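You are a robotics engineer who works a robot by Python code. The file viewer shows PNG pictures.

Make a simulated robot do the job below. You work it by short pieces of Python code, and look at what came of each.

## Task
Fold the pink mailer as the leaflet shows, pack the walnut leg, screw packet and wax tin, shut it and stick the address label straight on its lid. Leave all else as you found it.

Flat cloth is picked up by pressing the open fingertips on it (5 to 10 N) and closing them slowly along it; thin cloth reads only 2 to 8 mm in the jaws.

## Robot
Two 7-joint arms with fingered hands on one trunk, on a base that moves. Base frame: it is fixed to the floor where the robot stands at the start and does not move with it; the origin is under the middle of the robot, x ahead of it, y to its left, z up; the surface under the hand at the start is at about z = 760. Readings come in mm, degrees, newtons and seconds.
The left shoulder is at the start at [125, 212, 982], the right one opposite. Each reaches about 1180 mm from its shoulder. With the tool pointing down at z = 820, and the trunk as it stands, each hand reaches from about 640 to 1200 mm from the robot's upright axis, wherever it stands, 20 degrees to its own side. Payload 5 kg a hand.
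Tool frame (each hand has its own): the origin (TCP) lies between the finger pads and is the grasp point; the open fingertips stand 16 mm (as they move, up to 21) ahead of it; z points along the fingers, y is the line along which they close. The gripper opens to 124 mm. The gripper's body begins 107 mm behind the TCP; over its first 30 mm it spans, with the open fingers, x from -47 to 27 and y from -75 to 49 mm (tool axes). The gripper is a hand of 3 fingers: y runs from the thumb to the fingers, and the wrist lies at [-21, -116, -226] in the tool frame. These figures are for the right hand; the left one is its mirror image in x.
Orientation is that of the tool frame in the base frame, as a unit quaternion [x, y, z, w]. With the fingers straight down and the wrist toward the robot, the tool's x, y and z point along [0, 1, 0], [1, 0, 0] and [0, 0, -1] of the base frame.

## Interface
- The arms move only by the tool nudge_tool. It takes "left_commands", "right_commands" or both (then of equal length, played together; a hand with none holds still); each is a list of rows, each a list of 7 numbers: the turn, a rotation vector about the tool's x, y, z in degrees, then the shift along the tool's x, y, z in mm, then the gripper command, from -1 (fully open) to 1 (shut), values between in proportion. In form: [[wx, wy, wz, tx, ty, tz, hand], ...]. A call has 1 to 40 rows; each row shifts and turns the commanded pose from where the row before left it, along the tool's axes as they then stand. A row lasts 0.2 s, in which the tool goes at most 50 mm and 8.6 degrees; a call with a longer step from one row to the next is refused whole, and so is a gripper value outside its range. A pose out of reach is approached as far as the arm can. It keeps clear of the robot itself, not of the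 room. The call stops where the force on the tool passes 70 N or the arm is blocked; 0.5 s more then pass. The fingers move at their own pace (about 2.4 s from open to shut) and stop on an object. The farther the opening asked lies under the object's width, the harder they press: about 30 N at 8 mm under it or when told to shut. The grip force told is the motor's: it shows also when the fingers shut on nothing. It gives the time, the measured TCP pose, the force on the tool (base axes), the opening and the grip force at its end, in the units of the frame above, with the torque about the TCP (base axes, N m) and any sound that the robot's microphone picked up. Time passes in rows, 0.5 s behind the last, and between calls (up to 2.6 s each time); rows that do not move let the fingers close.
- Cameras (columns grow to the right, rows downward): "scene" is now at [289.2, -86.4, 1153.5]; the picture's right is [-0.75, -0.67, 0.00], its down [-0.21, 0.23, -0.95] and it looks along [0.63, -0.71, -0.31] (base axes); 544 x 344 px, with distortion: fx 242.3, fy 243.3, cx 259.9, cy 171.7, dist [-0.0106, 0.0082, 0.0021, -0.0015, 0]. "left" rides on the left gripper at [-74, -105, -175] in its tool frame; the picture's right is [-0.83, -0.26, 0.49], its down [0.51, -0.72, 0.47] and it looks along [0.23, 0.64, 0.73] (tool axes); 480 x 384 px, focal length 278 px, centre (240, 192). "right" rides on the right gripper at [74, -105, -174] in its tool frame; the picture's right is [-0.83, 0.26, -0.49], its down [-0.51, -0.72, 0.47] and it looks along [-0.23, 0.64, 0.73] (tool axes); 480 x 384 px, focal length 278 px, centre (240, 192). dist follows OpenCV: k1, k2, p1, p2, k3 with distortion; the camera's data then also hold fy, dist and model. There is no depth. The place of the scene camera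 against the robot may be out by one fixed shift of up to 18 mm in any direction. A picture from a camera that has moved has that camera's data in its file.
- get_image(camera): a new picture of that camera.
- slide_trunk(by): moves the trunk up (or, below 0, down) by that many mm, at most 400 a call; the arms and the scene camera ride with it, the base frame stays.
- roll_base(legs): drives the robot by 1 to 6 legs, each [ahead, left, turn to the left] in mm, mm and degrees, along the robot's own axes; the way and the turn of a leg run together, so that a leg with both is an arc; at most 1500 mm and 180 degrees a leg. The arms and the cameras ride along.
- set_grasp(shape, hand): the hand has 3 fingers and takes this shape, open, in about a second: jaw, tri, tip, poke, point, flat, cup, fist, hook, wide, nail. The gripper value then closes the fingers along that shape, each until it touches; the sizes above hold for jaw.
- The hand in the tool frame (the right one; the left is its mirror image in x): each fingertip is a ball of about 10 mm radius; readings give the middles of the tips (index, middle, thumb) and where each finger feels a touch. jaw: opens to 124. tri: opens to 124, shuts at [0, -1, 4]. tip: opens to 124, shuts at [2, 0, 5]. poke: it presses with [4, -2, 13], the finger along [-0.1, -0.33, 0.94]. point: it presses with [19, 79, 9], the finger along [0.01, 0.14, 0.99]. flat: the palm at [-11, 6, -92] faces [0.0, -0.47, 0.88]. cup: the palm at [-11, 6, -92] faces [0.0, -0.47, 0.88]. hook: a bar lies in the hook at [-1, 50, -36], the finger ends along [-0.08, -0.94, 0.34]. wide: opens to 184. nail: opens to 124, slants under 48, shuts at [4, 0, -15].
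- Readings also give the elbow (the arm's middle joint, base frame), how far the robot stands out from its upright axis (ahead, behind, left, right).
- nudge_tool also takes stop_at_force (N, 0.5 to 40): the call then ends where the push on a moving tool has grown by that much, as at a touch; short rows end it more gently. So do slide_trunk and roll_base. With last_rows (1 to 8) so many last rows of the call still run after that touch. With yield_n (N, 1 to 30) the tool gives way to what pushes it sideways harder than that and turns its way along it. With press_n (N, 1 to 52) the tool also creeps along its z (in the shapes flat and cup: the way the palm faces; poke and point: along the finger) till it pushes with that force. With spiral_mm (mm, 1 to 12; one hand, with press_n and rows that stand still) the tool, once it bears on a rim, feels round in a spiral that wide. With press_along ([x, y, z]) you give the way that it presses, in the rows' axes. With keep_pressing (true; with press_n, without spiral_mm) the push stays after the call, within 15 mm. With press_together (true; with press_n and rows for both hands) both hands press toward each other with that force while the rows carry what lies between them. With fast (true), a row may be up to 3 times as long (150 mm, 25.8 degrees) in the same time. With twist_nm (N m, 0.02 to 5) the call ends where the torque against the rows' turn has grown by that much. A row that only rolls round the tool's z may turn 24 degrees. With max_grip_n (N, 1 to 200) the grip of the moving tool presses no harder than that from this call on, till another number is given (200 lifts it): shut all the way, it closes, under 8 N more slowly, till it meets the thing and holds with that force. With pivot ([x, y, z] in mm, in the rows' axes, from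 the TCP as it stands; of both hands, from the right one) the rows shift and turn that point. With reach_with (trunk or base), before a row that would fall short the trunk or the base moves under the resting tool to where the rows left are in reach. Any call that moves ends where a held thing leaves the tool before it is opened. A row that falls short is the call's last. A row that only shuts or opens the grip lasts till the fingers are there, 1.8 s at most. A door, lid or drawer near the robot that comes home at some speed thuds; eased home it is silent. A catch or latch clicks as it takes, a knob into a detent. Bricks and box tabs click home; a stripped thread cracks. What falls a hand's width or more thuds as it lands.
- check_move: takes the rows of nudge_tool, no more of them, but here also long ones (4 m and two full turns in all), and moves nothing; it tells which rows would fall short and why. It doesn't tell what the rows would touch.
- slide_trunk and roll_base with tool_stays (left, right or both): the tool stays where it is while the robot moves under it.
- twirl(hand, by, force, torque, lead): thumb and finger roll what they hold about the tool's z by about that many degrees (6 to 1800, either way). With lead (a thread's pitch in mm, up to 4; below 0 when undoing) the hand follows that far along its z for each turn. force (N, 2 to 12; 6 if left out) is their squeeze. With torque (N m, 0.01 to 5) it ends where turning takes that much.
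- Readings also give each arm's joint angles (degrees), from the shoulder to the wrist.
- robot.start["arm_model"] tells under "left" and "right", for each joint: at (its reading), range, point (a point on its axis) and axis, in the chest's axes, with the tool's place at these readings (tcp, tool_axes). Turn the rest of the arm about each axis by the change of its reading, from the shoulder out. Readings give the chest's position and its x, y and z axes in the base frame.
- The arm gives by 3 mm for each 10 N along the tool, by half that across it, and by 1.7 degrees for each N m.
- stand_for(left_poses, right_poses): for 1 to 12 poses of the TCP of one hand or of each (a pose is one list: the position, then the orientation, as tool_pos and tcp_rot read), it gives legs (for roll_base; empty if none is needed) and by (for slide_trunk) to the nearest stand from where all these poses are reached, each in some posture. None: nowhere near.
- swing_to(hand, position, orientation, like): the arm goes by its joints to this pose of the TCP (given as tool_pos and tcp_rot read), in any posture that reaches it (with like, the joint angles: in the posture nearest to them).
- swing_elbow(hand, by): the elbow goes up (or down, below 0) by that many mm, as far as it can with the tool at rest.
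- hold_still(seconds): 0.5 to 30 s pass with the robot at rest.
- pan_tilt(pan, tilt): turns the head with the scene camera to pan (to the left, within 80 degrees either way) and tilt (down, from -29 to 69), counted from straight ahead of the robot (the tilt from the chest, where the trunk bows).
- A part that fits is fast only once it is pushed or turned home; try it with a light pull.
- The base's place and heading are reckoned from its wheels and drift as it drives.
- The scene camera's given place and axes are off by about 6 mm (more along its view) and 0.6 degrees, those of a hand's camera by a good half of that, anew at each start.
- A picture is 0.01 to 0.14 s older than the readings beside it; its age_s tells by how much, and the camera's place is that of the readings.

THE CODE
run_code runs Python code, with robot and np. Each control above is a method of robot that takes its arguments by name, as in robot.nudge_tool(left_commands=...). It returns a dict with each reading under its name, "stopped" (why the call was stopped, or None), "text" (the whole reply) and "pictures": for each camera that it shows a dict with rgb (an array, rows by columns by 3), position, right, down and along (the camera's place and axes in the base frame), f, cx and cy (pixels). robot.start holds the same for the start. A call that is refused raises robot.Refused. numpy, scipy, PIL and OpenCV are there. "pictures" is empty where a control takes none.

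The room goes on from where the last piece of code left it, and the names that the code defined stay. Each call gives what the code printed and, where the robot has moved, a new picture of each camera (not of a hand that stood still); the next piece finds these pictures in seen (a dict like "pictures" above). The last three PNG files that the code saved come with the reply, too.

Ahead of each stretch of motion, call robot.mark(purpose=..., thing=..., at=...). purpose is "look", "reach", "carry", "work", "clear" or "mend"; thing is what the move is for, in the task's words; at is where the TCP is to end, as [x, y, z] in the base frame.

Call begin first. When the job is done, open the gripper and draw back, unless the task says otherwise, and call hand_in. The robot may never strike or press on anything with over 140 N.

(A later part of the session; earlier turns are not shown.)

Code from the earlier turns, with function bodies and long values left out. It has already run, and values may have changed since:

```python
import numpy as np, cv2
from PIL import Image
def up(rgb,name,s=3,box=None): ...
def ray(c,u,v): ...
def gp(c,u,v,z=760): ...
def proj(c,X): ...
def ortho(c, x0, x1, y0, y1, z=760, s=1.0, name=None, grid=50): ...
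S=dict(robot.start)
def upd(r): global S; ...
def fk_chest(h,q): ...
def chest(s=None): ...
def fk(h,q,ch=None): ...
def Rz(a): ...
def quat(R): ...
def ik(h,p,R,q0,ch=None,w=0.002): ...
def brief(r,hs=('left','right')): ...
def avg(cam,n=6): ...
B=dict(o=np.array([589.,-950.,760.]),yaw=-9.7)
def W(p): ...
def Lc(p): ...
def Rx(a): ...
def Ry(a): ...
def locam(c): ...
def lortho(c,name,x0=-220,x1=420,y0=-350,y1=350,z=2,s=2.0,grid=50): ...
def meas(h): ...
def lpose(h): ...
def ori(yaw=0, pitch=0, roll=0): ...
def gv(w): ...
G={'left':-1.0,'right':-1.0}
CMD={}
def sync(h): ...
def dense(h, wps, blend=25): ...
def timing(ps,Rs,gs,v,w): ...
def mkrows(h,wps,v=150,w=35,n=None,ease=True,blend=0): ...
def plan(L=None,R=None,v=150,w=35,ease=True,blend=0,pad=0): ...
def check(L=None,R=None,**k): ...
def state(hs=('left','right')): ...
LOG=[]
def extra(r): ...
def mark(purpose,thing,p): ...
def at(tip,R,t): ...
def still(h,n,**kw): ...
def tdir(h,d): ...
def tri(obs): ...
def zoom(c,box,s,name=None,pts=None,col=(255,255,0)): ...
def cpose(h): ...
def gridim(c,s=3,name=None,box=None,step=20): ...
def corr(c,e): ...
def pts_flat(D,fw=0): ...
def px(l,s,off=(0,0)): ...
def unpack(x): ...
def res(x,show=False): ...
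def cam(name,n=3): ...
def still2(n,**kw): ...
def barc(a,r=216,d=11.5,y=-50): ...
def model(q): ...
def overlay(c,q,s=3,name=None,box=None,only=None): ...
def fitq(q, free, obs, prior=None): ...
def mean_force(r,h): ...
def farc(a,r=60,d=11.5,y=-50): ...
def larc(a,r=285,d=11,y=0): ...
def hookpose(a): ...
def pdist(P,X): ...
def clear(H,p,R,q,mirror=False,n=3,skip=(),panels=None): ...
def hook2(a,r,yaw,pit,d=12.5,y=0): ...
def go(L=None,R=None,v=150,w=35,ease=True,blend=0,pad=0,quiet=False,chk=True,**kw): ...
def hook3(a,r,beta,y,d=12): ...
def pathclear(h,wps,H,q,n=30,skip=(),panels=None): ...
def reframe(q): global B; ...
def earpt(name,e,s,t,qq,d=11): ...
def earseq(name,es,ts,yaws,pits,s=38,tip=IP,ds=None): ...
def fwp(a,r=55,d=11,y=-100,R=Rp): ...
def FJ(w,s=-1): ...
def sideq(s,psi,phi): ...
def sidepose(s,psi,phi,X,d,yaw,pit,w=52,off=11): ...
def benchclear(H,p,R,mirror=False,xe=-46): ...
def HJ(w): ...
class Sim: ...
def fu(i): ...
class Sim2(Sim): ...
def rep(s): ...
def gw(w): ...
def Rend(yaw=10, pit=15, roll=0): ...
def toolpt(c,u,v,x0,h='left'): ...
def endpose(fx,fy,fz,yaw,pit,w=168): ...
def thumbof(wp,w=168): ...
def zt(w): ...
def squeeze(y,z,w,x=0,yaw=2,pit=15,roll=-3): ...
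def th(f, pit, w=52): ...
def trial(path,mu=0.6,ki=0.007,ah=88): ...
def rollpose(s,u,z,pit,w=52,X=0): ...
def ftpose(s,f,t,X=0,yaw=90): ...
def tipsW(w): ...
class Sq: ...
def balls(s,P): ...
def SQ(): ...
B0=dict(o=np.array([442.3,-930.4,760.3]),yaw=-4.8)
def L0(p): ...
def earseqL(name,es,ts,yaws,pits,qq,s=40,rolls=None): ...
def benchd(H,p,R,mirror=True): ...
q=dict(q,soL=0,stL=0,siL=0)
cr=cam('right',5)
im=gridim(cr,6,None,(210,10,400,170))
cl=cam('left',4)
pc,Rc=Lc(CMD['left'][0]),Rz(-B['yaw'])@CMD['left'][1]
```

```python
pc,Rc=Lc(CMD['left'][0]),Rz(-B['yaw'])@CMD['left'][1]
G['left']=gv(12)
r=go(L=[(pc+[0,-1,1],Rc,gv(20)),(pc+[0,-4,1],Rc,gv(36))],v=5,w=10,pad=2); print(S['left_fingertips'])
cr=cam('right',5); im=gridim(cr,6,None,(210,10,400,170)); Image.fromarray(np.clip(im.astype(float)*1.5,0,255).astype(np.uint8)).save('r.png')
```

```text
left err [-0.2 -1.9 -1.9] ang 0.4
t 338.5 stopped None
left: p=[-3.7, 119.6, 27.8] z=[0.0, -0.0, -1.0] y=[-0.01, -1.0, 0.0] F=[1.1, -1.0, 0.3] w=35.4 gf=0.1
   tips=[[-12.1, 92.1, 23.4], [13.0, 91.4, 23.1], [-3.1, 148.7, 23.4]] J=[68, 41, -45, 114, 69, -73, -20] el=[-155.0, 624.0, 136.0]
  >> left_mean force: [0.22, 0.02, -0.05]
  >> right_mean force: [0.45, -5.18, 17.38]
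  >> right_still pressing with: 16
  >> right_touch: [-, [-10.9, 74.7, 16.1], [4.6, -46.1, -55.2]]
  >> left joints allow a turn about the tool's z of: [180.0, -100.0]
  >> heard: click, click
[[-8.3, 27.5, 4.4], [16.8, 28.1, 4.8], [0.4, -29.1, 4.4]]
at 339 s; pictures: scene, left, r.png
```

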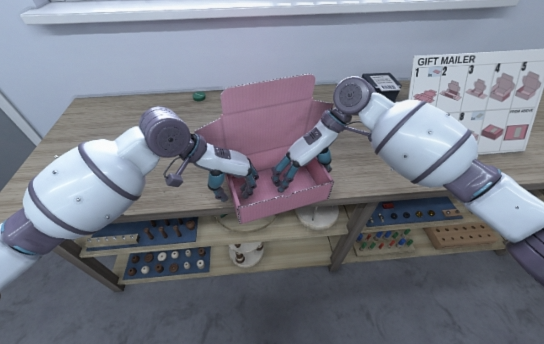

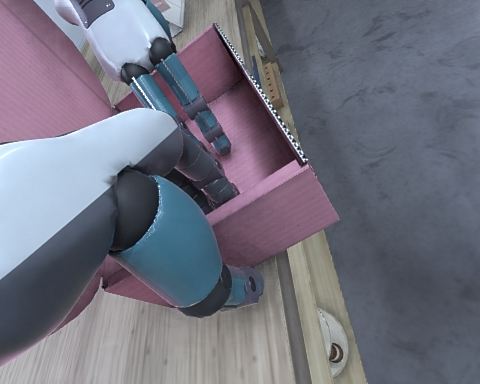

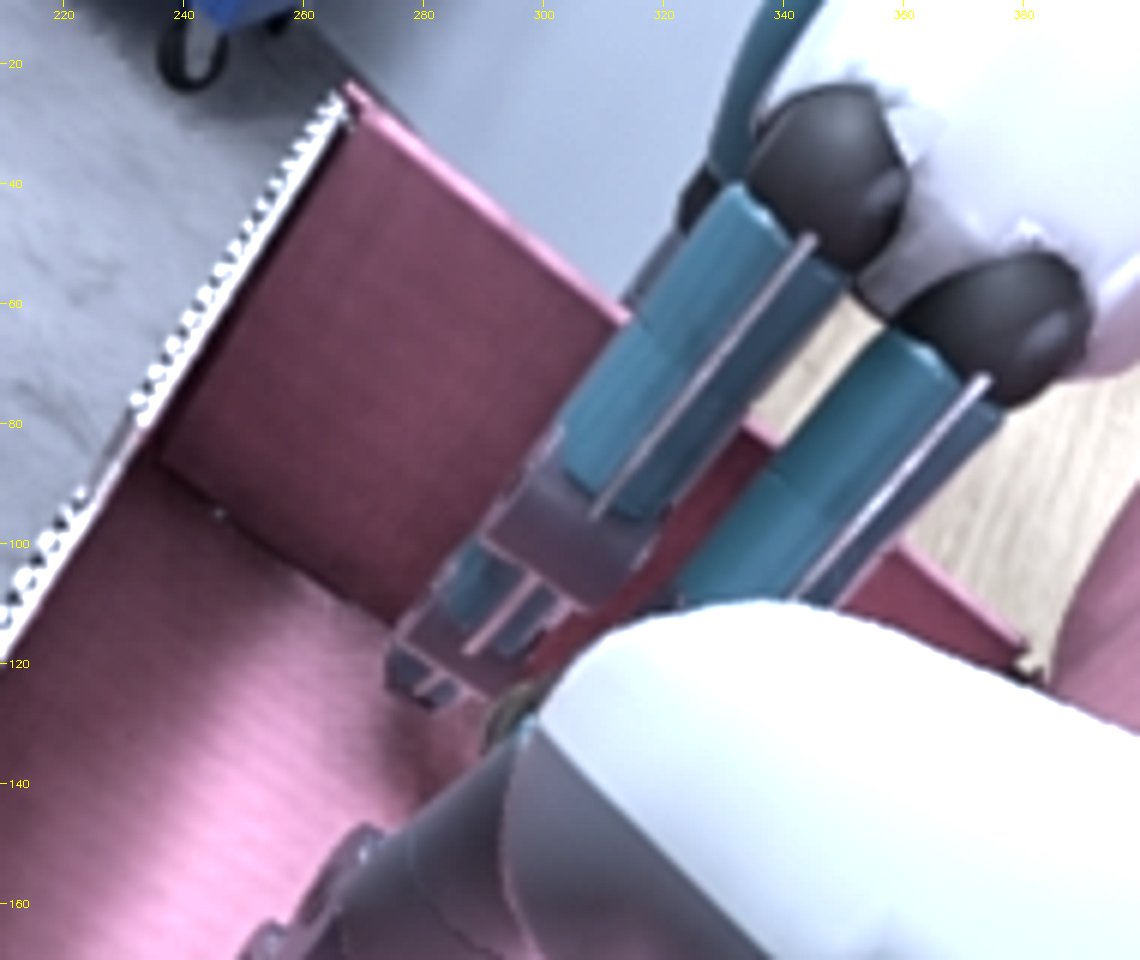

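```python
q=dict(q,soL=90,stL=90,siL=90,efL=90,ebL=90)
sync('left'); sync('right')
pl_,Rl=lpose('left'); pr_,Rr=lpose('right')
mark('reach','pink mailer: take the left wall',[-4,123.5,30])
r=go(L=[([-4,123.5,30],Rl,gv(22))],R=[(pr_+[0,0,25],Rr,-1),(pr_+[-8,-12,105],Rr,-1),(pr_+[-35,-95,135],Rr,-1)],v=110,w=30,blend=0.2,quiet=True)
G['left']=1.0; r=still('left',2,max_grip_n=15); print(S['left_fingertips']); state(('right',))
Bt=dict(o=B0['o']+Rz(B0['yaw'])@np.array([125,20,0.]),yaw=B0['yaw']); print(Bt)
pl_,Rl=lpose('left')
pt=Lc(Bt['o']+Rz(Bt['yaw'])@pl_); Rt=Rz(Bt['yaw']-B['yaw'])@Rl; print(pt)
check(L=[(pt,Rt,1.0)],v=80,w=20)
```

```text
>> left joints allow a turn about the tool's z of: [180.0, -100.0]
  >> right joints allow a turn about the tool's z of: [210.0, -120.0]
t 344.0 stopped None
left: p=[-3.8, 124.2, 29.5] z=[0.0, -0.0, -1.0] y=[-0.0, -1.0, 0.0] F=[0.3, 0.3, -0.1] w=5.9 gf=15.2
   tips=[[-12.4, 113.1, 25.0], [11.6, 111.9, 24.0], [-5.2, 137.3, 26.3]] J=[68, 41, -44, 115, 70, -73, -20] el=[-155.0, 628.0, 138.0]
  >> left_mean force: [0.08, 0.03, 0.2]
  >> left_touch: [[-9.1, 3.5, 4.1], [15.2, 3.3, 5.0], [-1.1, -4.9, 2.9]]
  >> right_mean force: [-0.09, -0.05, 0.1]
  >> left joints allow a turn about the tool's z of: [180.0, -100.0]
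[[-8.5, 11.1, 4.5], [15.5, 12.2, 5.6], [-1.4, -13.1, 3.2]]
right: p=[-41.2, -171.6, 148.7] z=[0.0, -0.07, -1.0] y=[-0.02, 1.0, -0.07] F=[-0.4, -0.2, -0.1] w=118.1 gf=0.0
   tips=[[-50.8, -101.1, 140.3], [-27.0, -98.4, 139.2], [-40.2, -243.1, 151.5]] J=[86, 47, -44, 98, 99, -97, -63] el=[-424.0, -391.0, 242.0]
{'o': array([ 568.53516427, -920.92987323,  760.3       ]), 'yaw': -4.8}
[154.82912322 156.65469321  29.5       ]
12 rows: every row is in reach
left fingertips at the last pose, as now bent (base frame): [[565.0, -806.0, 784.0], [589.0, -810.0, 784.0], [575.0, -783.0, 786.0]]
at 344 s; pictures: scene, right, left
```

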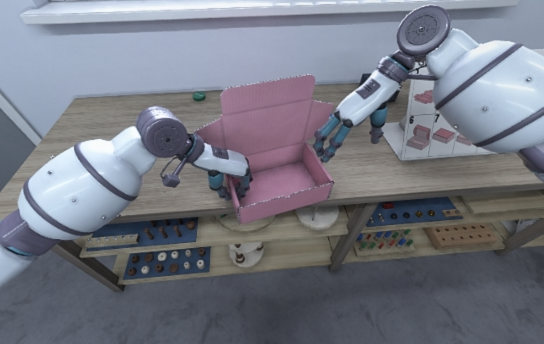

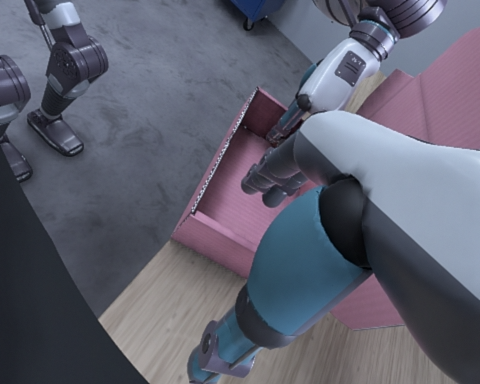

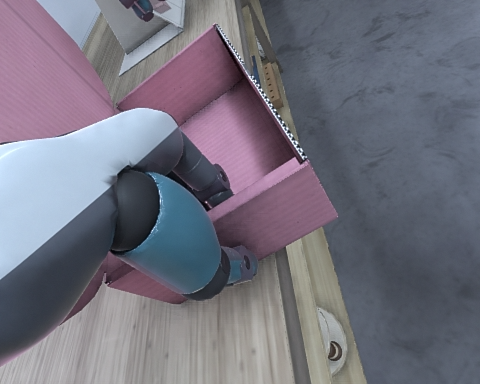

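```python
mark('carry','pink mailer',pt)
r=go(L=[(pt+[0,0,0.5],Rt,1.0)],v=80,w=20,pad=1)
B=dict(Bt); state()
cl=cam('left'); cs=cam('scene',4); cr=cam('right')
overlay(cs,q,2,'s.png',only=['base','fw','bw','lid','tk','du','so']); overlay(cl,q,2,'l.png',only=['base','fw','bw','lid','tk','du','so']); overlay(cr,q,2,'r.png',only=['base','fw','bw','lid','tk','du','so'])
```

```text
left err [-1.5  1.2 -0.1] ang 0.6
t 346.8 stopped None
left: p=[153.3, 157.9, 29.9] z=[-0.01, -0.01, -1.0] y=[-0.22, -0.98, 0.01] F=[-0.2, -0.5, 0.0] w=4.2 gf=14.4
   tips=[[142.5, 148.9, 25.5], [165.7, 142.5, 24.3], [156.3, 170.2, 26.2]] J=[79, 36, -43, 86, 84, -81, -52] el=[-103.0, 574.0, 171.0]
  >> left_touch: [[-8.3, 4.6, 5.3], [16.2, 4.3, 5.0], [-1.5, -5.3, 3.8]]
  >> left joints allow a turn about the tool's z of: [130.0, -130.0]
left: p=[-5.6, 125.0, 29.9] z=[-0.0, -0.01, -1.0] y=[-0.0, -1.0, 0.01] F=[-0.1, -0.5, 0.0] w=4.2 gf=14.4
   tips=[[-14.2, 113.9, 25.5], [9.8, 112.7, 24.3], [-5.4, 137.7, 26.2]] J=[79, 36, -43, 86, 84, -81, -52] el=[-347.0, 475.0, 171.0]
right: p=[-123.7, -239.1, 148.7] z=[0.02, -0.06, -1.0] y=[-0.24, 0.97, -0.07] F=[-0.0, 0.4, 0.2] w=118.1 gf=0.2
   tips=[[-148.5, -172.4, 140.3], [-125.8, -164.5, 139.2], [-107.0, -308.5, 151.5]] J=[86, 47, -44, 98, 99, -97, -63] el=[-448.0, -536.0, 243.0]
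at 347 s; pictures: scene, left, s.png, l.png, r.png
```

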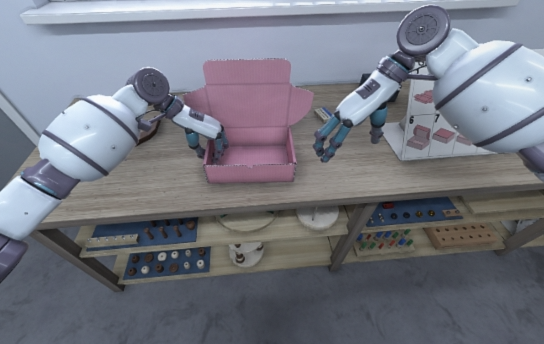

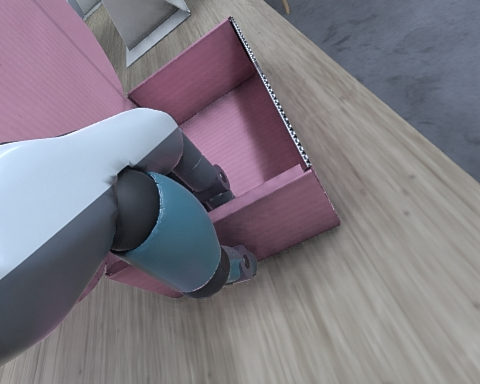

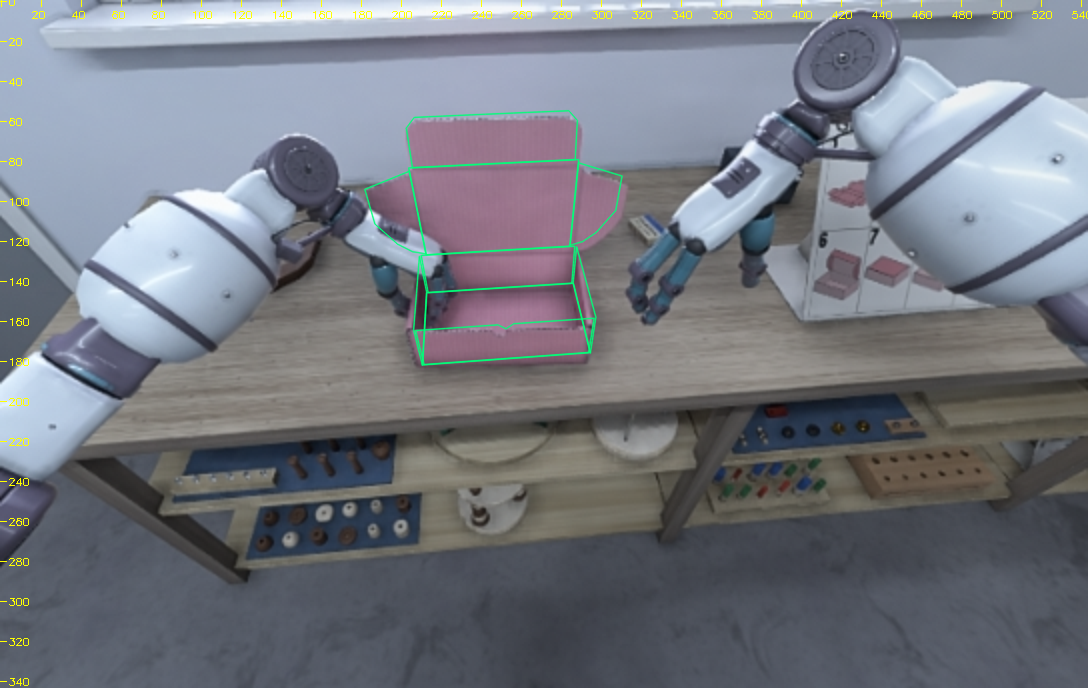

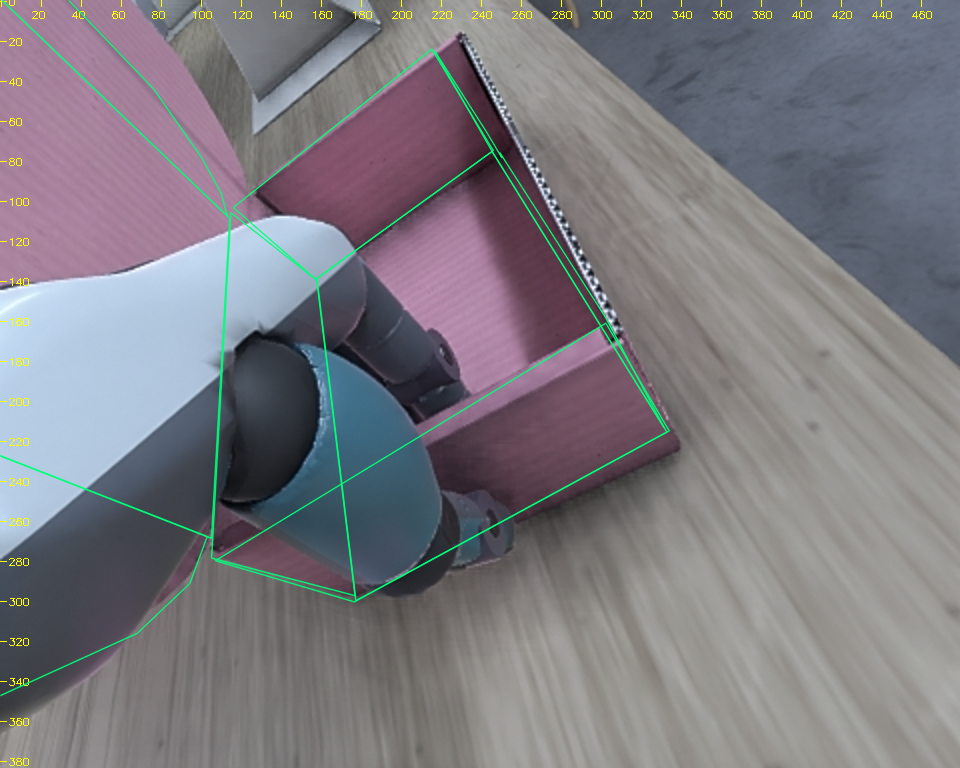

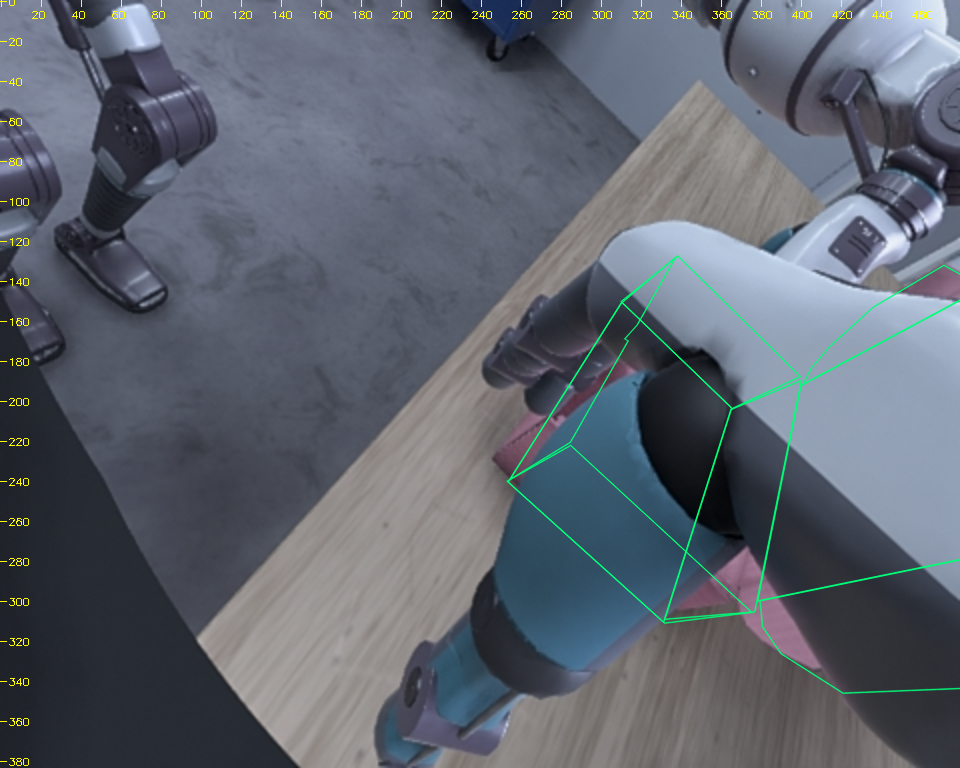

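```python
for uv in[(122.5,146),(150,133),(156.5,117)]: print(Lc(gp(cs,*uv,760.3+30)).round())
print('packet',Lc(gp(cs,323,112,760.3+20)).round(),'tin',Lc(gp(cs,198.5,95,760.3+18)).round())
lortho(cs,0,(-20,450,-450,520),1.2,'o.png') if False else None
```

```text
[ 73. 409.  30.]
[131. 334.  30.]
[222. 330.  30.]
packet [ 207. -287.   20.] tin [378. 193.  18.]
at 347 s; pictures: none, as the robot has not moved
```

```python
sync('left'); p0,R0=lpose('left'); G['left']=gv(20)
Rg=ori(38,8)
wps=[(p0+[0,0,4],R0,gv(44)),(p0+[-3,4,75],R0,gv(50)),([-30,215,135],ori(-60,2),gv(60)),([-35,310,145],ori(-5,5),gv(64)),([-25,368,140],Rg,gv(66))]
pathclear('left',wps,HJ(56),q,n=16)
mark('reach','walnut leg',[115,357,140])
r=go(L=wps,v=170,w=42,blend=0.25)
r=upd(robot.roll_base(legs=[[140,0,0]])); print(r['stopped']); extra(r); sync('left'); sync('right'); state(); print(S['robot x, y, heading'])
cl=cam('left'); cs=cam('scene',4); cr=cam('right')
gridim(cs,2,'s.png'); gridim(cl,2,'l.png'); gridim(cr,2,'r.png')
```

```text
0.0:13mt/base L527 z15 | 0.8:16mt/base L527 z18 | 1.3:20it/siL L528 z43 | 1.9:21mt/stL L531 z80 | 2.3:21mt/siL L556 z97 | 2.6:36it/soL L589 z108 | 3.0:46m2/duL L624 z118 | 3.2:41m2/duL L649 z120 | 3.4:52m2/duL L675 z122 | 3.6:64i2/duL L703 z123 | 3.8:84i2/duL L732 z125 | 4.0:110i2/duL L749 z127 | 4.2:134i2/duL L736 z125 | 4.5:158i2/duL L725 z123 | 4.7:181imcp/duL L716 z122 | 5.0:164cam/duL L711 z120
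left err [ 1.3 -2.2  0.6] ang 0.5
t 352.5 stopped None
left: p=[-23.7, 365.8, 140.6] z=[0.12, 0.09, -0.99] y=[0.78, 0.61, 0.15] F=[-0.3, -0.3, 0.3] w=64.9 gf=0.0
   tips=[[15.2, 385.1, 141.9], [-0.3, 405.0, 141.6], [-57.4, 340.5, 129.6]] J=[67, 51, -31, 118, 19, -104, 72] el=[-446.0, 587.0, 185.0]
  >> left joints allow a turn about the tool's z of: [250.0, -20.0]
None
left: p=[111.3, 358.8, 140.2] z=[0.11, 0.09, -0.99] y=[0.78, 0.61, 0.15] F=[-0.2, -0.9, 0.8] w=64.5 gf=0.1
   tips=[[150.2, 378.2, 141.4], [134.6, 398.0, 141.2], [77.7, 333.4, 129.3]] J=[67, 51, -31, 118, 20, -104, 72] el=[-311.0, 576.0, 187.0]
right: p=[13.5, -248.4, 149.6] z=[0.01, -0.06, -1.0] y=[-0.24, 0.97, -0.07] F=[0.6, -0.5, 0.9] w=118.1 gf=0.0
   tips=[[-11.6, -181.8, 141.2], [11.0, -173.9, 140.0], [30.5, -317.8, 152.4]] J=[86, 47, -44, 98, 100, -97, -63] el=[-310.0, -544.0, 243.0]
[-76.9, -841.0, -9.1]
at 354 s; pictures: scene, right, left, s.png, l.png, r.png
```

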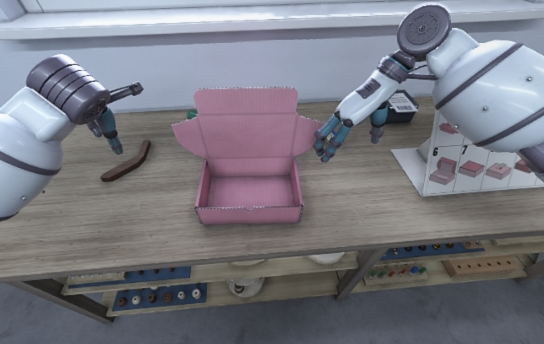

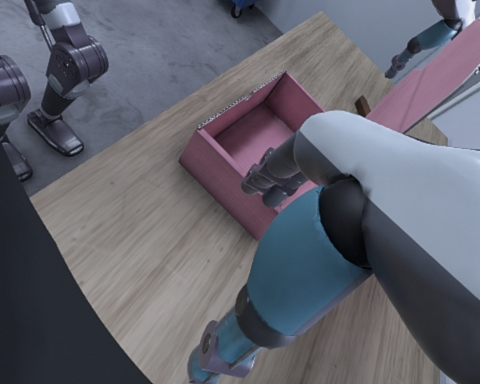

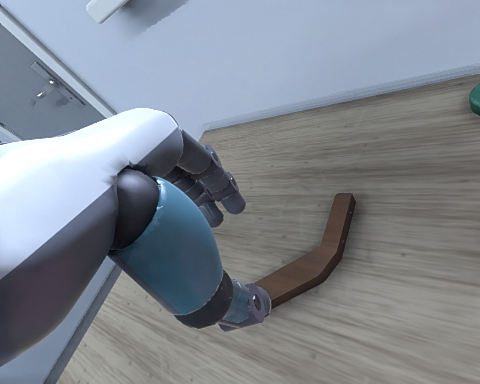

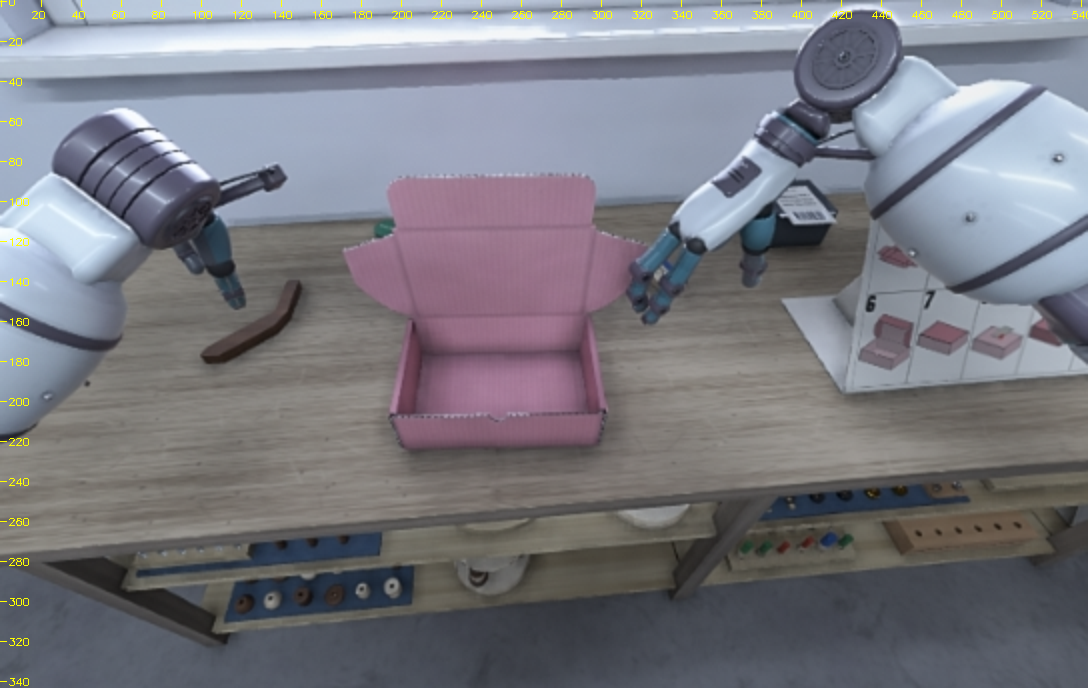

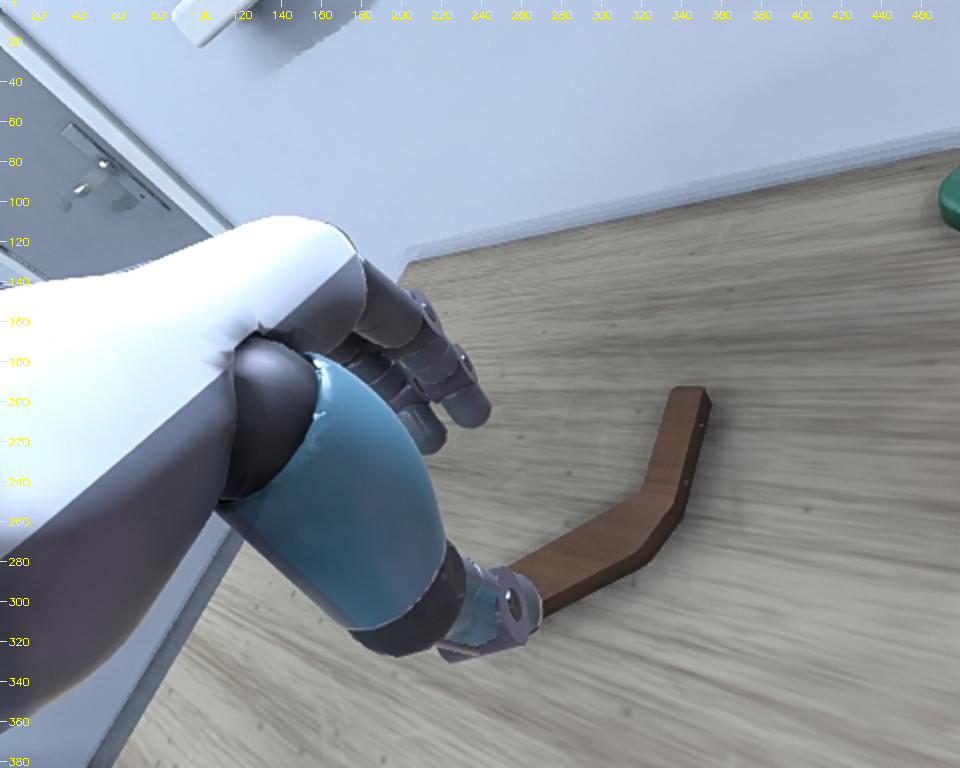

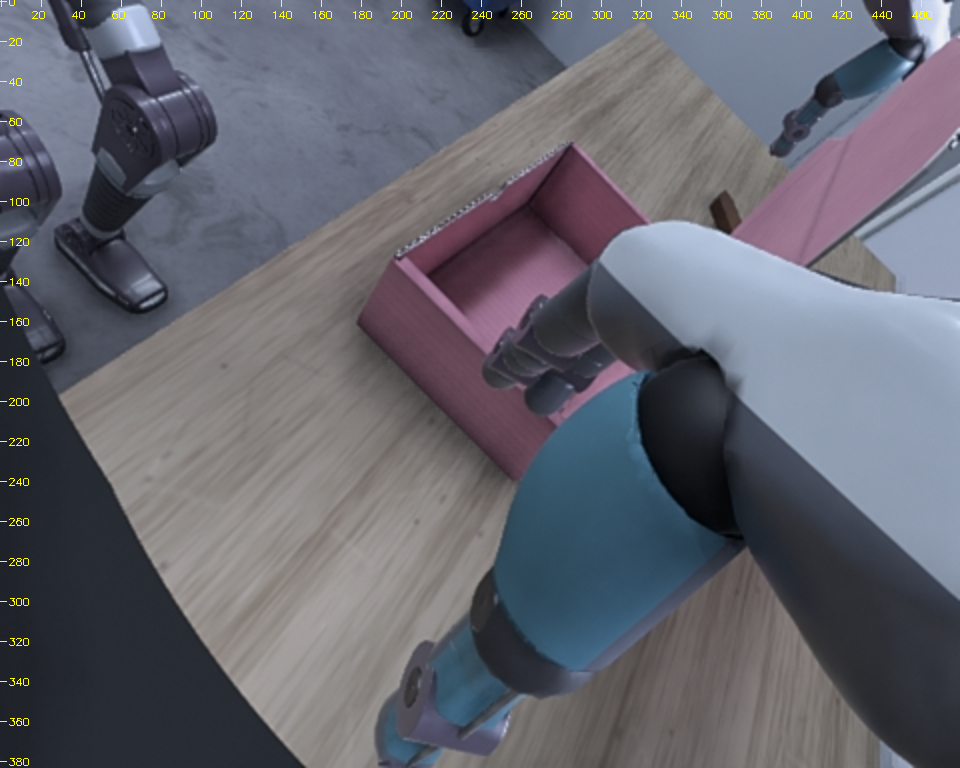

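```python
gridim(cl,6,'l.png',(240,180,370,320)); gridim(cs,6,'s.png',(160,80,330,232)); gridim(cs,10,'r.png',(90,130,160,190))
```

```text
at 354 s; pictures: l.png, s.png, r.png
```

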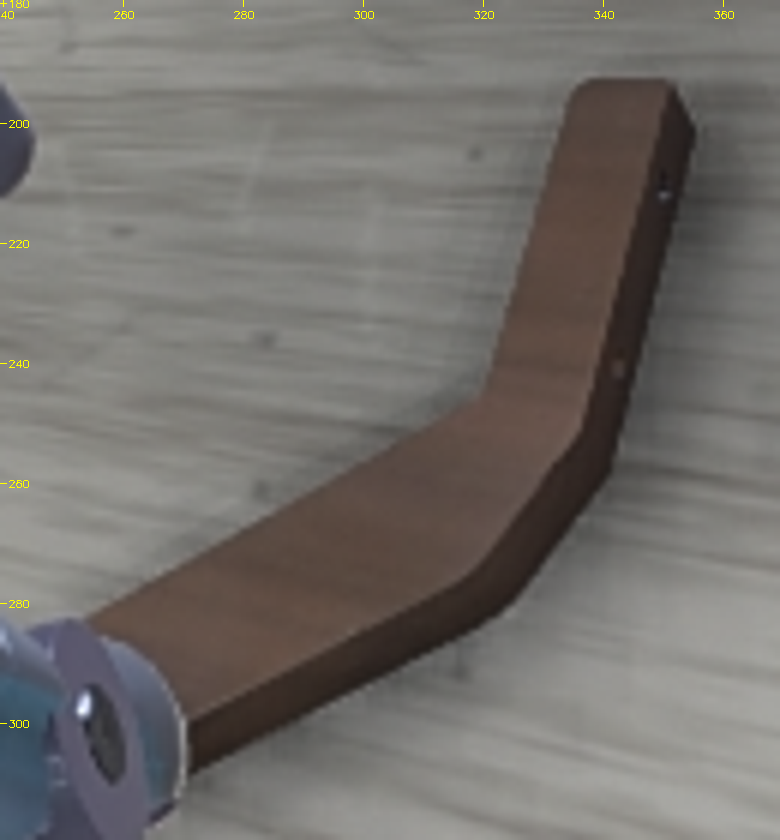

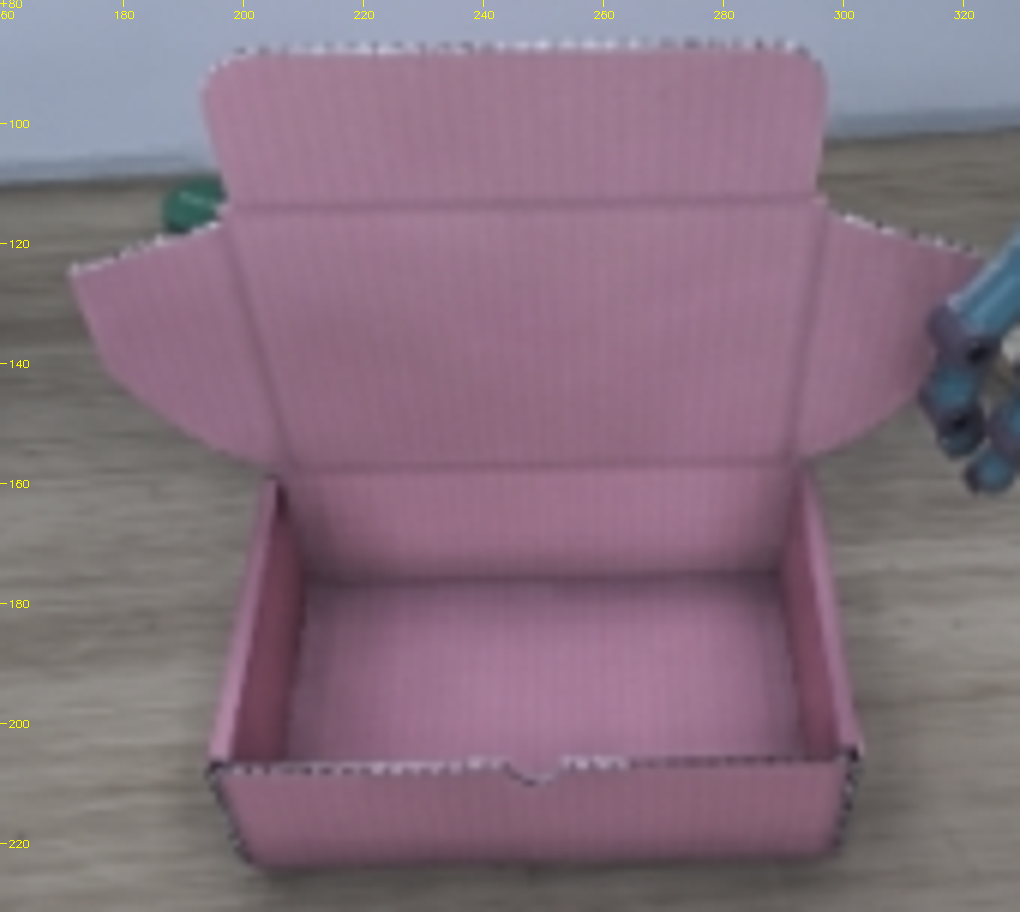

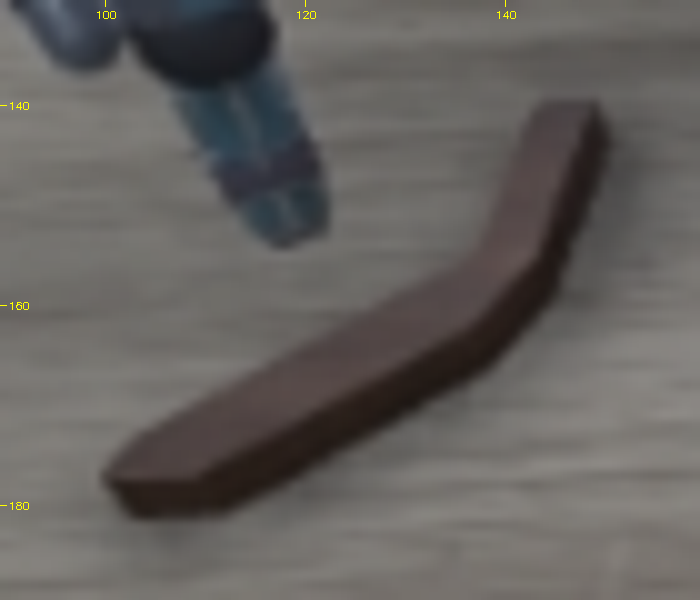

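```python
obsS={('fw',2):(195,207.5),('fw',6):(301.5,205.5),('base',3):(200.5,223),('base',0):(299,221),('lid',2):(196.5,114),('lid',3):(296,113),('lid',1):(208,157.5),('lid',0):(291.5,157),('duL',4):(171,124.5),('fw',4):(248.5,210)}
obsR={('fw',2):(285,71),('fw',6):(198,128),('soR',0):(179,160),('soR',1):(256,239)}
q1=fitq(q,['x','y','yaw','fw','bw','lid'],[(cs,obsS),(cr,obsR)]); q=reframe(q1); print(B); state(('left',))
# leg thickness from vertical edges seen by the left camera
for top,bot in[((351,194),(355.5,201)),((336.5,251),(341.5,258)),((318.5,274.5),(324.5,281))]:
    P=gp(cl,*bot,760.3); hs=np.linspace(5,35,61); e=[np.linalg.norm(proj(cl,P+[0,0,h])[0]-top) for h in hs]; print('h',hs[np.argmin(e)],round(min(e),1),Lc(P).round(1))
for a,b in[((351,194),(149,139.7)),((320.5,245),(137.5,154.5)),((318.5,274.5),(135.5,162.5))]:
    X,e=tri([(cl,*a),(cs,*b)]); print(Lc(X).round(1),e)
hh=17
LEGL=np.array([Lc(gp(cl,u,v,760.3+hh))[:2] for u,v in[(336,193),(351,193.5),(336.5,251),(318.5,274.5),(271,299.5),(255,282.5),(320.5,245)]]); print(LEGL.round())
LEGS=np.array([Lc(gp(cs,u,v,760.3+hh))[:2] for u,v in[(143.5,139.6),(149,139.6),(143.5,155.3),(135.5,162.5),(109,177.3),(99.7,177.3),(103.5,172.5),(137.5,154.5)]]); print(LEGS.round())
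```

```text
res [ 0.7  0.2 -0.7  0.3  0.3  0.2 -0.8  0.5 -0.3  0.2  0.9 -0.2 -0.1  0.5
 -1.  -0.3  0.4 -0.1  0.1 -1.2 -0.5  0.6  0.2 -0.6 -0.2  0.2  0.2  0.2]
{'bw': 88.5, 'lid': 5.9, 'fw': 88.3, 'x': -9.8, 'yaw': -4.0, 'y': 4.8, 'ebR': 90, 'ebL': 90, 'efR': 90, 'soR': 90, 'stR': 90, 'siR': 90, 'z': 0, 'efL': 90, 'soL': 90, 'stL': 90, 'siL': 90}
{'o': array([ 559.1711879 , -915.32666464,  760.3       ]), 'yaw': -8.8}
left: p=[96.1, 361.6, 140.2] z=[0.11, 0.1, -0.99] y=[0.73, 0.67, 0.15] F=[-0.2, -0.9, 0.8] w=64.5 gf=0.1
   tips=[[133.5, 383.6, 141.4], [116.7, 402.3, 141.2], [64.4, 333.9, 129.3]] J=[67, 51, -31, 118, 20, -104, 72] el=[-341.0, 548.0, 187.0]
h 16.0 1.0 [228.2 341.3   0. ]
h 18.0 0.1 [151.6 337.6   0. ]
h 19.0 0.1 [121.2 348.2   0. ]
[220.4 336.5  27.4] [[0.7, -0.2], [-0.2, 0.0]]
[151.  351.9  27.5] [[0.5, -0.0], [-0.2, -0.0]]
[119.2 346.9  24.6] [[-1.3, -0.1], [0.5, -0.0]]
[[227. 360.]
 [228. 342.]
 [152. 338.]
 [122. 349.]
 [ 80. 392.]
 [ 92. 421.]
 [155. 358.]]
[[234. 362.]
 [233. 343.]
 [158. 339.]
 [127. 354.]
 [ 68. 412.]
 [ 69. 439.]
 [ 88. 436.]
 [162. 359.]]
at 354 s; pictures: none, as the robot has not moved
```

```python
sync('left'); Rg=ori(45,3); Pg=np.array([121,371,18.5])
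mark('reach','walnut leg',Pg)
r=go(L=[(Pg+[-3,-2,45],Rg,gv(56)),(Pg,Rg,gv(54))],v=110,w=30,blend=0.15,pad=1)
G['left']=1.0; r=still('left',2,max_grip_n=25); print(S['left_fingertips'])
```

```text
left err [-1.3 -0.4  1.6] ang 0.2
t 356.3 stopped None
left: p=[119.7, 370.6, 20.1] z=[0.04, 0.04, -1.0] y=[0.7, 0.71, 0.05] F=[0.1, -0.1, -0.4] w=54.1 gf=0.1
   tips=[[151.7, 390.4, 16.8], [134.7, 407.9, 17.6], [94.0, 344.1, 14.2]] J=[62, 48, -33, 107, 17, -96, 74] el=[-354.0, 525.0, 147.0]
  >> left joints allow a turn about the tool's z of: [240.0, -30.0]
t 358.2 stopped None
left: p=[119.8, 370.9, 19.9] z=[0.04, 0.04, -1.0] y=[0.7, 0.71, 0.06] F=[-0.1, 0.1, -0.2] w=24.7 gf=24.9
   tips=[[139.9, 379.8, 16.4], [124.2, 397.5, 16.3], [102.6, 353.9, 15.6]] J=[62, 48, -33, 107, 17, -96, 74] el=[-354.0, 525.0, 147.0]
  >> left_mean force: [0.11, 0.11, 0.17]
  >> left_touch: [[-9.0, 13.8, 3.7], [16.0, 13.4, 3.4], [1.1, -17.6, 4.0]]
  >> right_mean force: [0.03, 0.15, -0.05]
  >> left joints allow a turn about the tool's z of: [240.0, -30.0]
[[-8.0, 20.3, 4.6], [15.6, 21.7, 4.8], [0.2, -24.4, 3.0]]
at 358 s; pictures: scene, left
```

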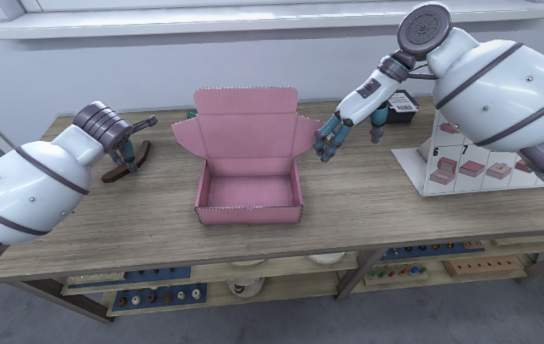

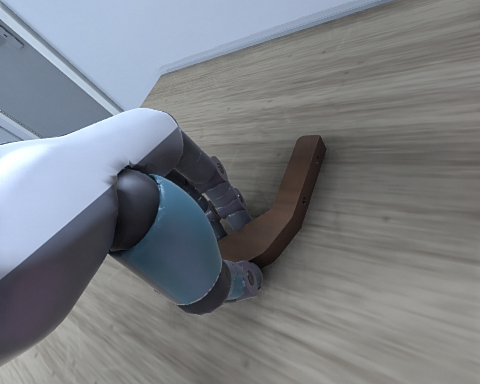

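```python
p0,R0=lpose('left')
pts=[(222,351),(195,350),(165,349),(140,356),(120,372),(100,392),(80,412),(64,428)]
HL=dict(HJ(28)); 
for i,(x,y) in enumerate(pts): HL['leg%d'%i]=((R0.T@(np.array([x,y,9.])-p0))*[-1,1,1],11 if i<3 else 15)
Rp=Rz(-66)@R0; Pp=np.array([5,14,22.5])
wps=[(p0+[-4,-2,45],R0,1.0),([55,310,110],Rz(-30)@R0,1.0),([-12,200,122],Rz(-62)@R0,1.0),([-6,50,122],Rp,1.0),([2,14,95],Rp,1.0),(Pp+[0,0,6],Rp,1.0)]
mark('carry','walnut leg',Pp)
r=go(L=[(p0+[0,0,14],R0,1.0)],v=40,w=20,pad=2)
pathclear('left',wps,HL,q,n=24)
print(clear(HJ(44),Pp,Rp,q,mirror=True,n=5))
cl=cam('left'); gridim(cl,4,'l.png',(190,110,360,320))
```

```text
left err [ 0.9  1.7 -0.3] ang 0.0
t 359.1 stopped None
left: p=[120.7, 372.6, 33.6] z=[0.04, 0.04, -1.0] y=[0.7, 0.71, 0.06] F=[0.7, 0.0, -0.6] w=24.4 gf=25.7
   tips=[[140.8, 381.5, 30.1], [125.4, 399.1, 30.1], [103.4, 355.6, 29.3]] J=[63, 48, -32, 108, 18, -97, 73] el=[-348.0, 527.0, 150.0]
  >> left_mean force: [-0.05, 0.3, -0.35]
  >> left_touch: [[-9.5, 14.9, 3.5], [14.7, 12.6, 3.6], [-0.2, -17.0, 4.7]]
  >> right_mean force: [-0.41, -0.23, -0.35]
  >> left joints allow a turn about the tool's z of: [240.0, -30.0]
0.0:35cam/duL L692 z8 | 0.7:37cam/duL L691 z31 | 1.1:37cam/duL L686 z45 | 1.4:46cam/duL L682 z56 | 1.6:65cam/duL L680 z66 | 1.8:90cam/duL L682 z76 | 2.0:74leg1/duL L684 z85 | 2.2:45leg0/duL L680 z87 | 2.4:14leg0/duL L654 z89 | 2.6:-3leg0/duL L629 z91 | 2.7:17leg0/duL L606 z93 | 2.9:15i2/duL L583 z95 | 3.1:14m2/duL L561 z96 | 3.2:12m2/duL L538 z96 | 3.4:11m2/duL L515 z96 | 3.5:10m2/duL L492 z96 | 3.7:9m2/lid L470 z96 | 3.8:9m2/lid L447 z96 | 4.0:8m2/lid L424 z96 | 4.5:5m2/lid L405 z84 | 5.0:2m2/lid L387 z70 | 5.3:2m2/lid L386 z48 | 5.7:3m2/lid L386 z25 | 6.0:1leg3/base L387 z3
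[(0, 'm2', 'bw'), (4, 'tt', 'base'), (7, 'mt', 'base'), (8, 'it', 'base'), (8, 'i2', 'bw')]
at 359 s; pictures: scene, left, l.png
```

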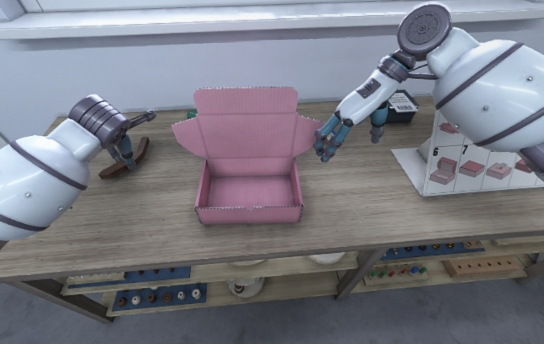

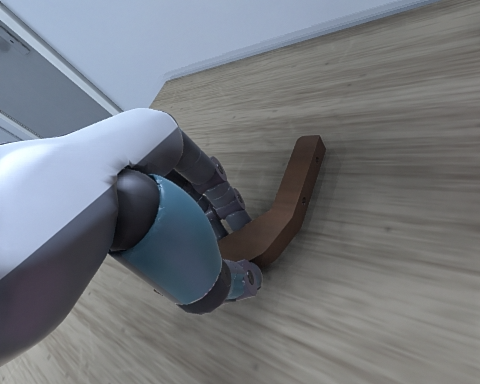

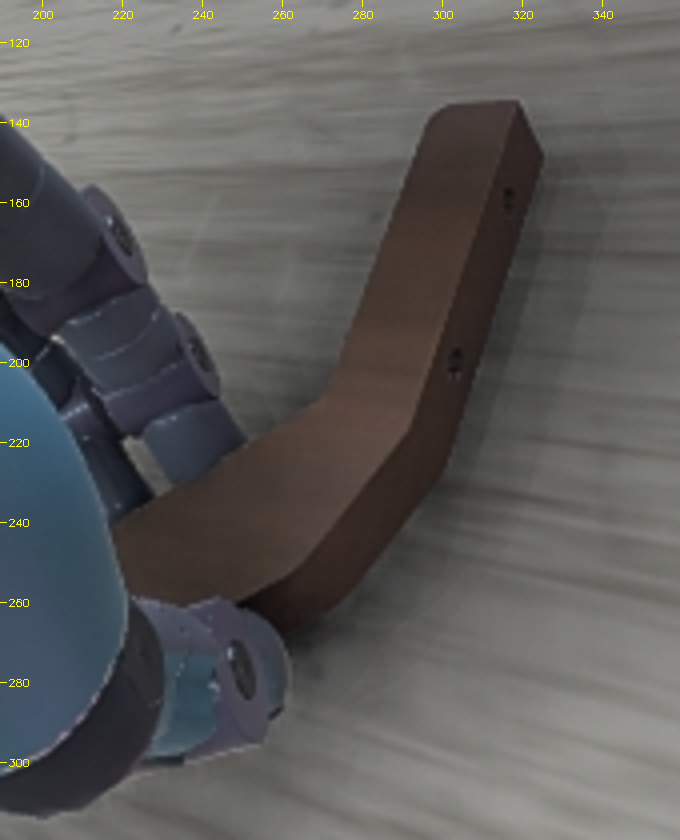

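```python
Pp=np.array([2,14,21.5])
wps=[(p0+[-10,-3,50],Rz(-5)@R0,1.0),([25,318,112],Rz(-38)@R0,1.0),([-24,215,122],Rz(-62)@R0,1.0),([-14,50,122],Rp,1.0),([-3,14,95],Rp,1.0),(Pp+[0,0,6],Rp,1.0)]
pathclear('left',wps,HL,q,n=20)
r=go(L=wps,v=140,w=32,blend=0.2,pad=1)
r=go(L=[(Pp+[0,0,-2],Rp,1.0)],v=12,w=10,stop_at_force=2.5)
cs=cam('scene'); gridim(cs,5,'s.png',(150,100,330,240))
```

```text
0.0:35cam/duL L692 z8 | 0.8:38cam/duL L693 z35 | 1.2:50cam/duL L693 z51 | 1.4:76cam/duL L696 z62 | 1.7:105leg0/duL L703 z73 | 2.0:68leg0/duL L714 z84 | 2.2:36leg0/duL L684 z88 | 2.5:19leg0/duL L652 z91 | 2.7:28leg0/stL L623 z93 | 3.0:22leg0/stL L595 z96 | 3.1:22leg1/siL L566 z96 | 3.3:21leg3/soL L538 z96 | 3.5:19leg3/siL L509 z96 | 3.7:19m2/lid L480 z96 | 3.8:17m2/lid L452 z96 | 4.0:16m2/lid L423 z96 | 4.6:9leg7/siL L400 z79 | 5.2:7m2/lid L386 z58 | 5.6:7m2/lid L386 z30 | 6.0:0leg3/base L387 z2
left err [-1.3  0.5 -1. ] ang 0.2
t 364.0 stopped None
left: p=[0.7, 14.5, 26.5] z=[0.05, -0.02, -1.0] y=[0.93, -0.36, 0.06] F=[0.7, -0.3, -0.1] w=24.4 gf=25.0
   tips=[[17.1, -0.2, 22.8], [24.1, 21.1, 23.5], [-21.8, 21.2, 22.1]] J=[65, 37, -50, 125, 26, -82, 41] el=[-308.0, 450.0, 102.0]
  >> left_touch: [[-9.0, 13.9, 3.6], [15.8, 12.7, 3.4], [-1.5, -16.9, 4.4]]
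  >> left joints allow a turn about the tool's z of: [230.0, -50.0]
left err [0.3 2.  2.2] ang 0.3
t 365.7 stopped stopped in row 5 (left hand): the force on the tool changed by as much as was asked; the commanded pose now lies on the row's line, as far along as the tool got
left: p=[2.3, 16.0, 21.7] z=[0.06, -0.02, -1.0] y=[0.93, -0.36, 0.06] F=[1.1, 0.8, 0.8] w=24.4 gf=24.8
   tips=[[18.7, 1.3, 18.0], [25.7, 22.6, 18.8], [-20.2, 22.6, 17.3]] J=[64, 37, -50, 125, 25, -81, 41] el=[-313.0, 451.0, 100.0]
  >> left_touch: [[-9.6, 14.3, 4.1], [15.0, 13.0, 3.4], [-1.1, -17.4, 4.0]]
  >> left joints allow a turn about the tool's z of: [230.0, -50.0]
  >> stopped in row 5 (left hand): the force on the tool changed by as much as was asked; the commanded pose now lies on the row's line, as far along as the tool got
at 366 s; pictures: scene, left, s.png
```

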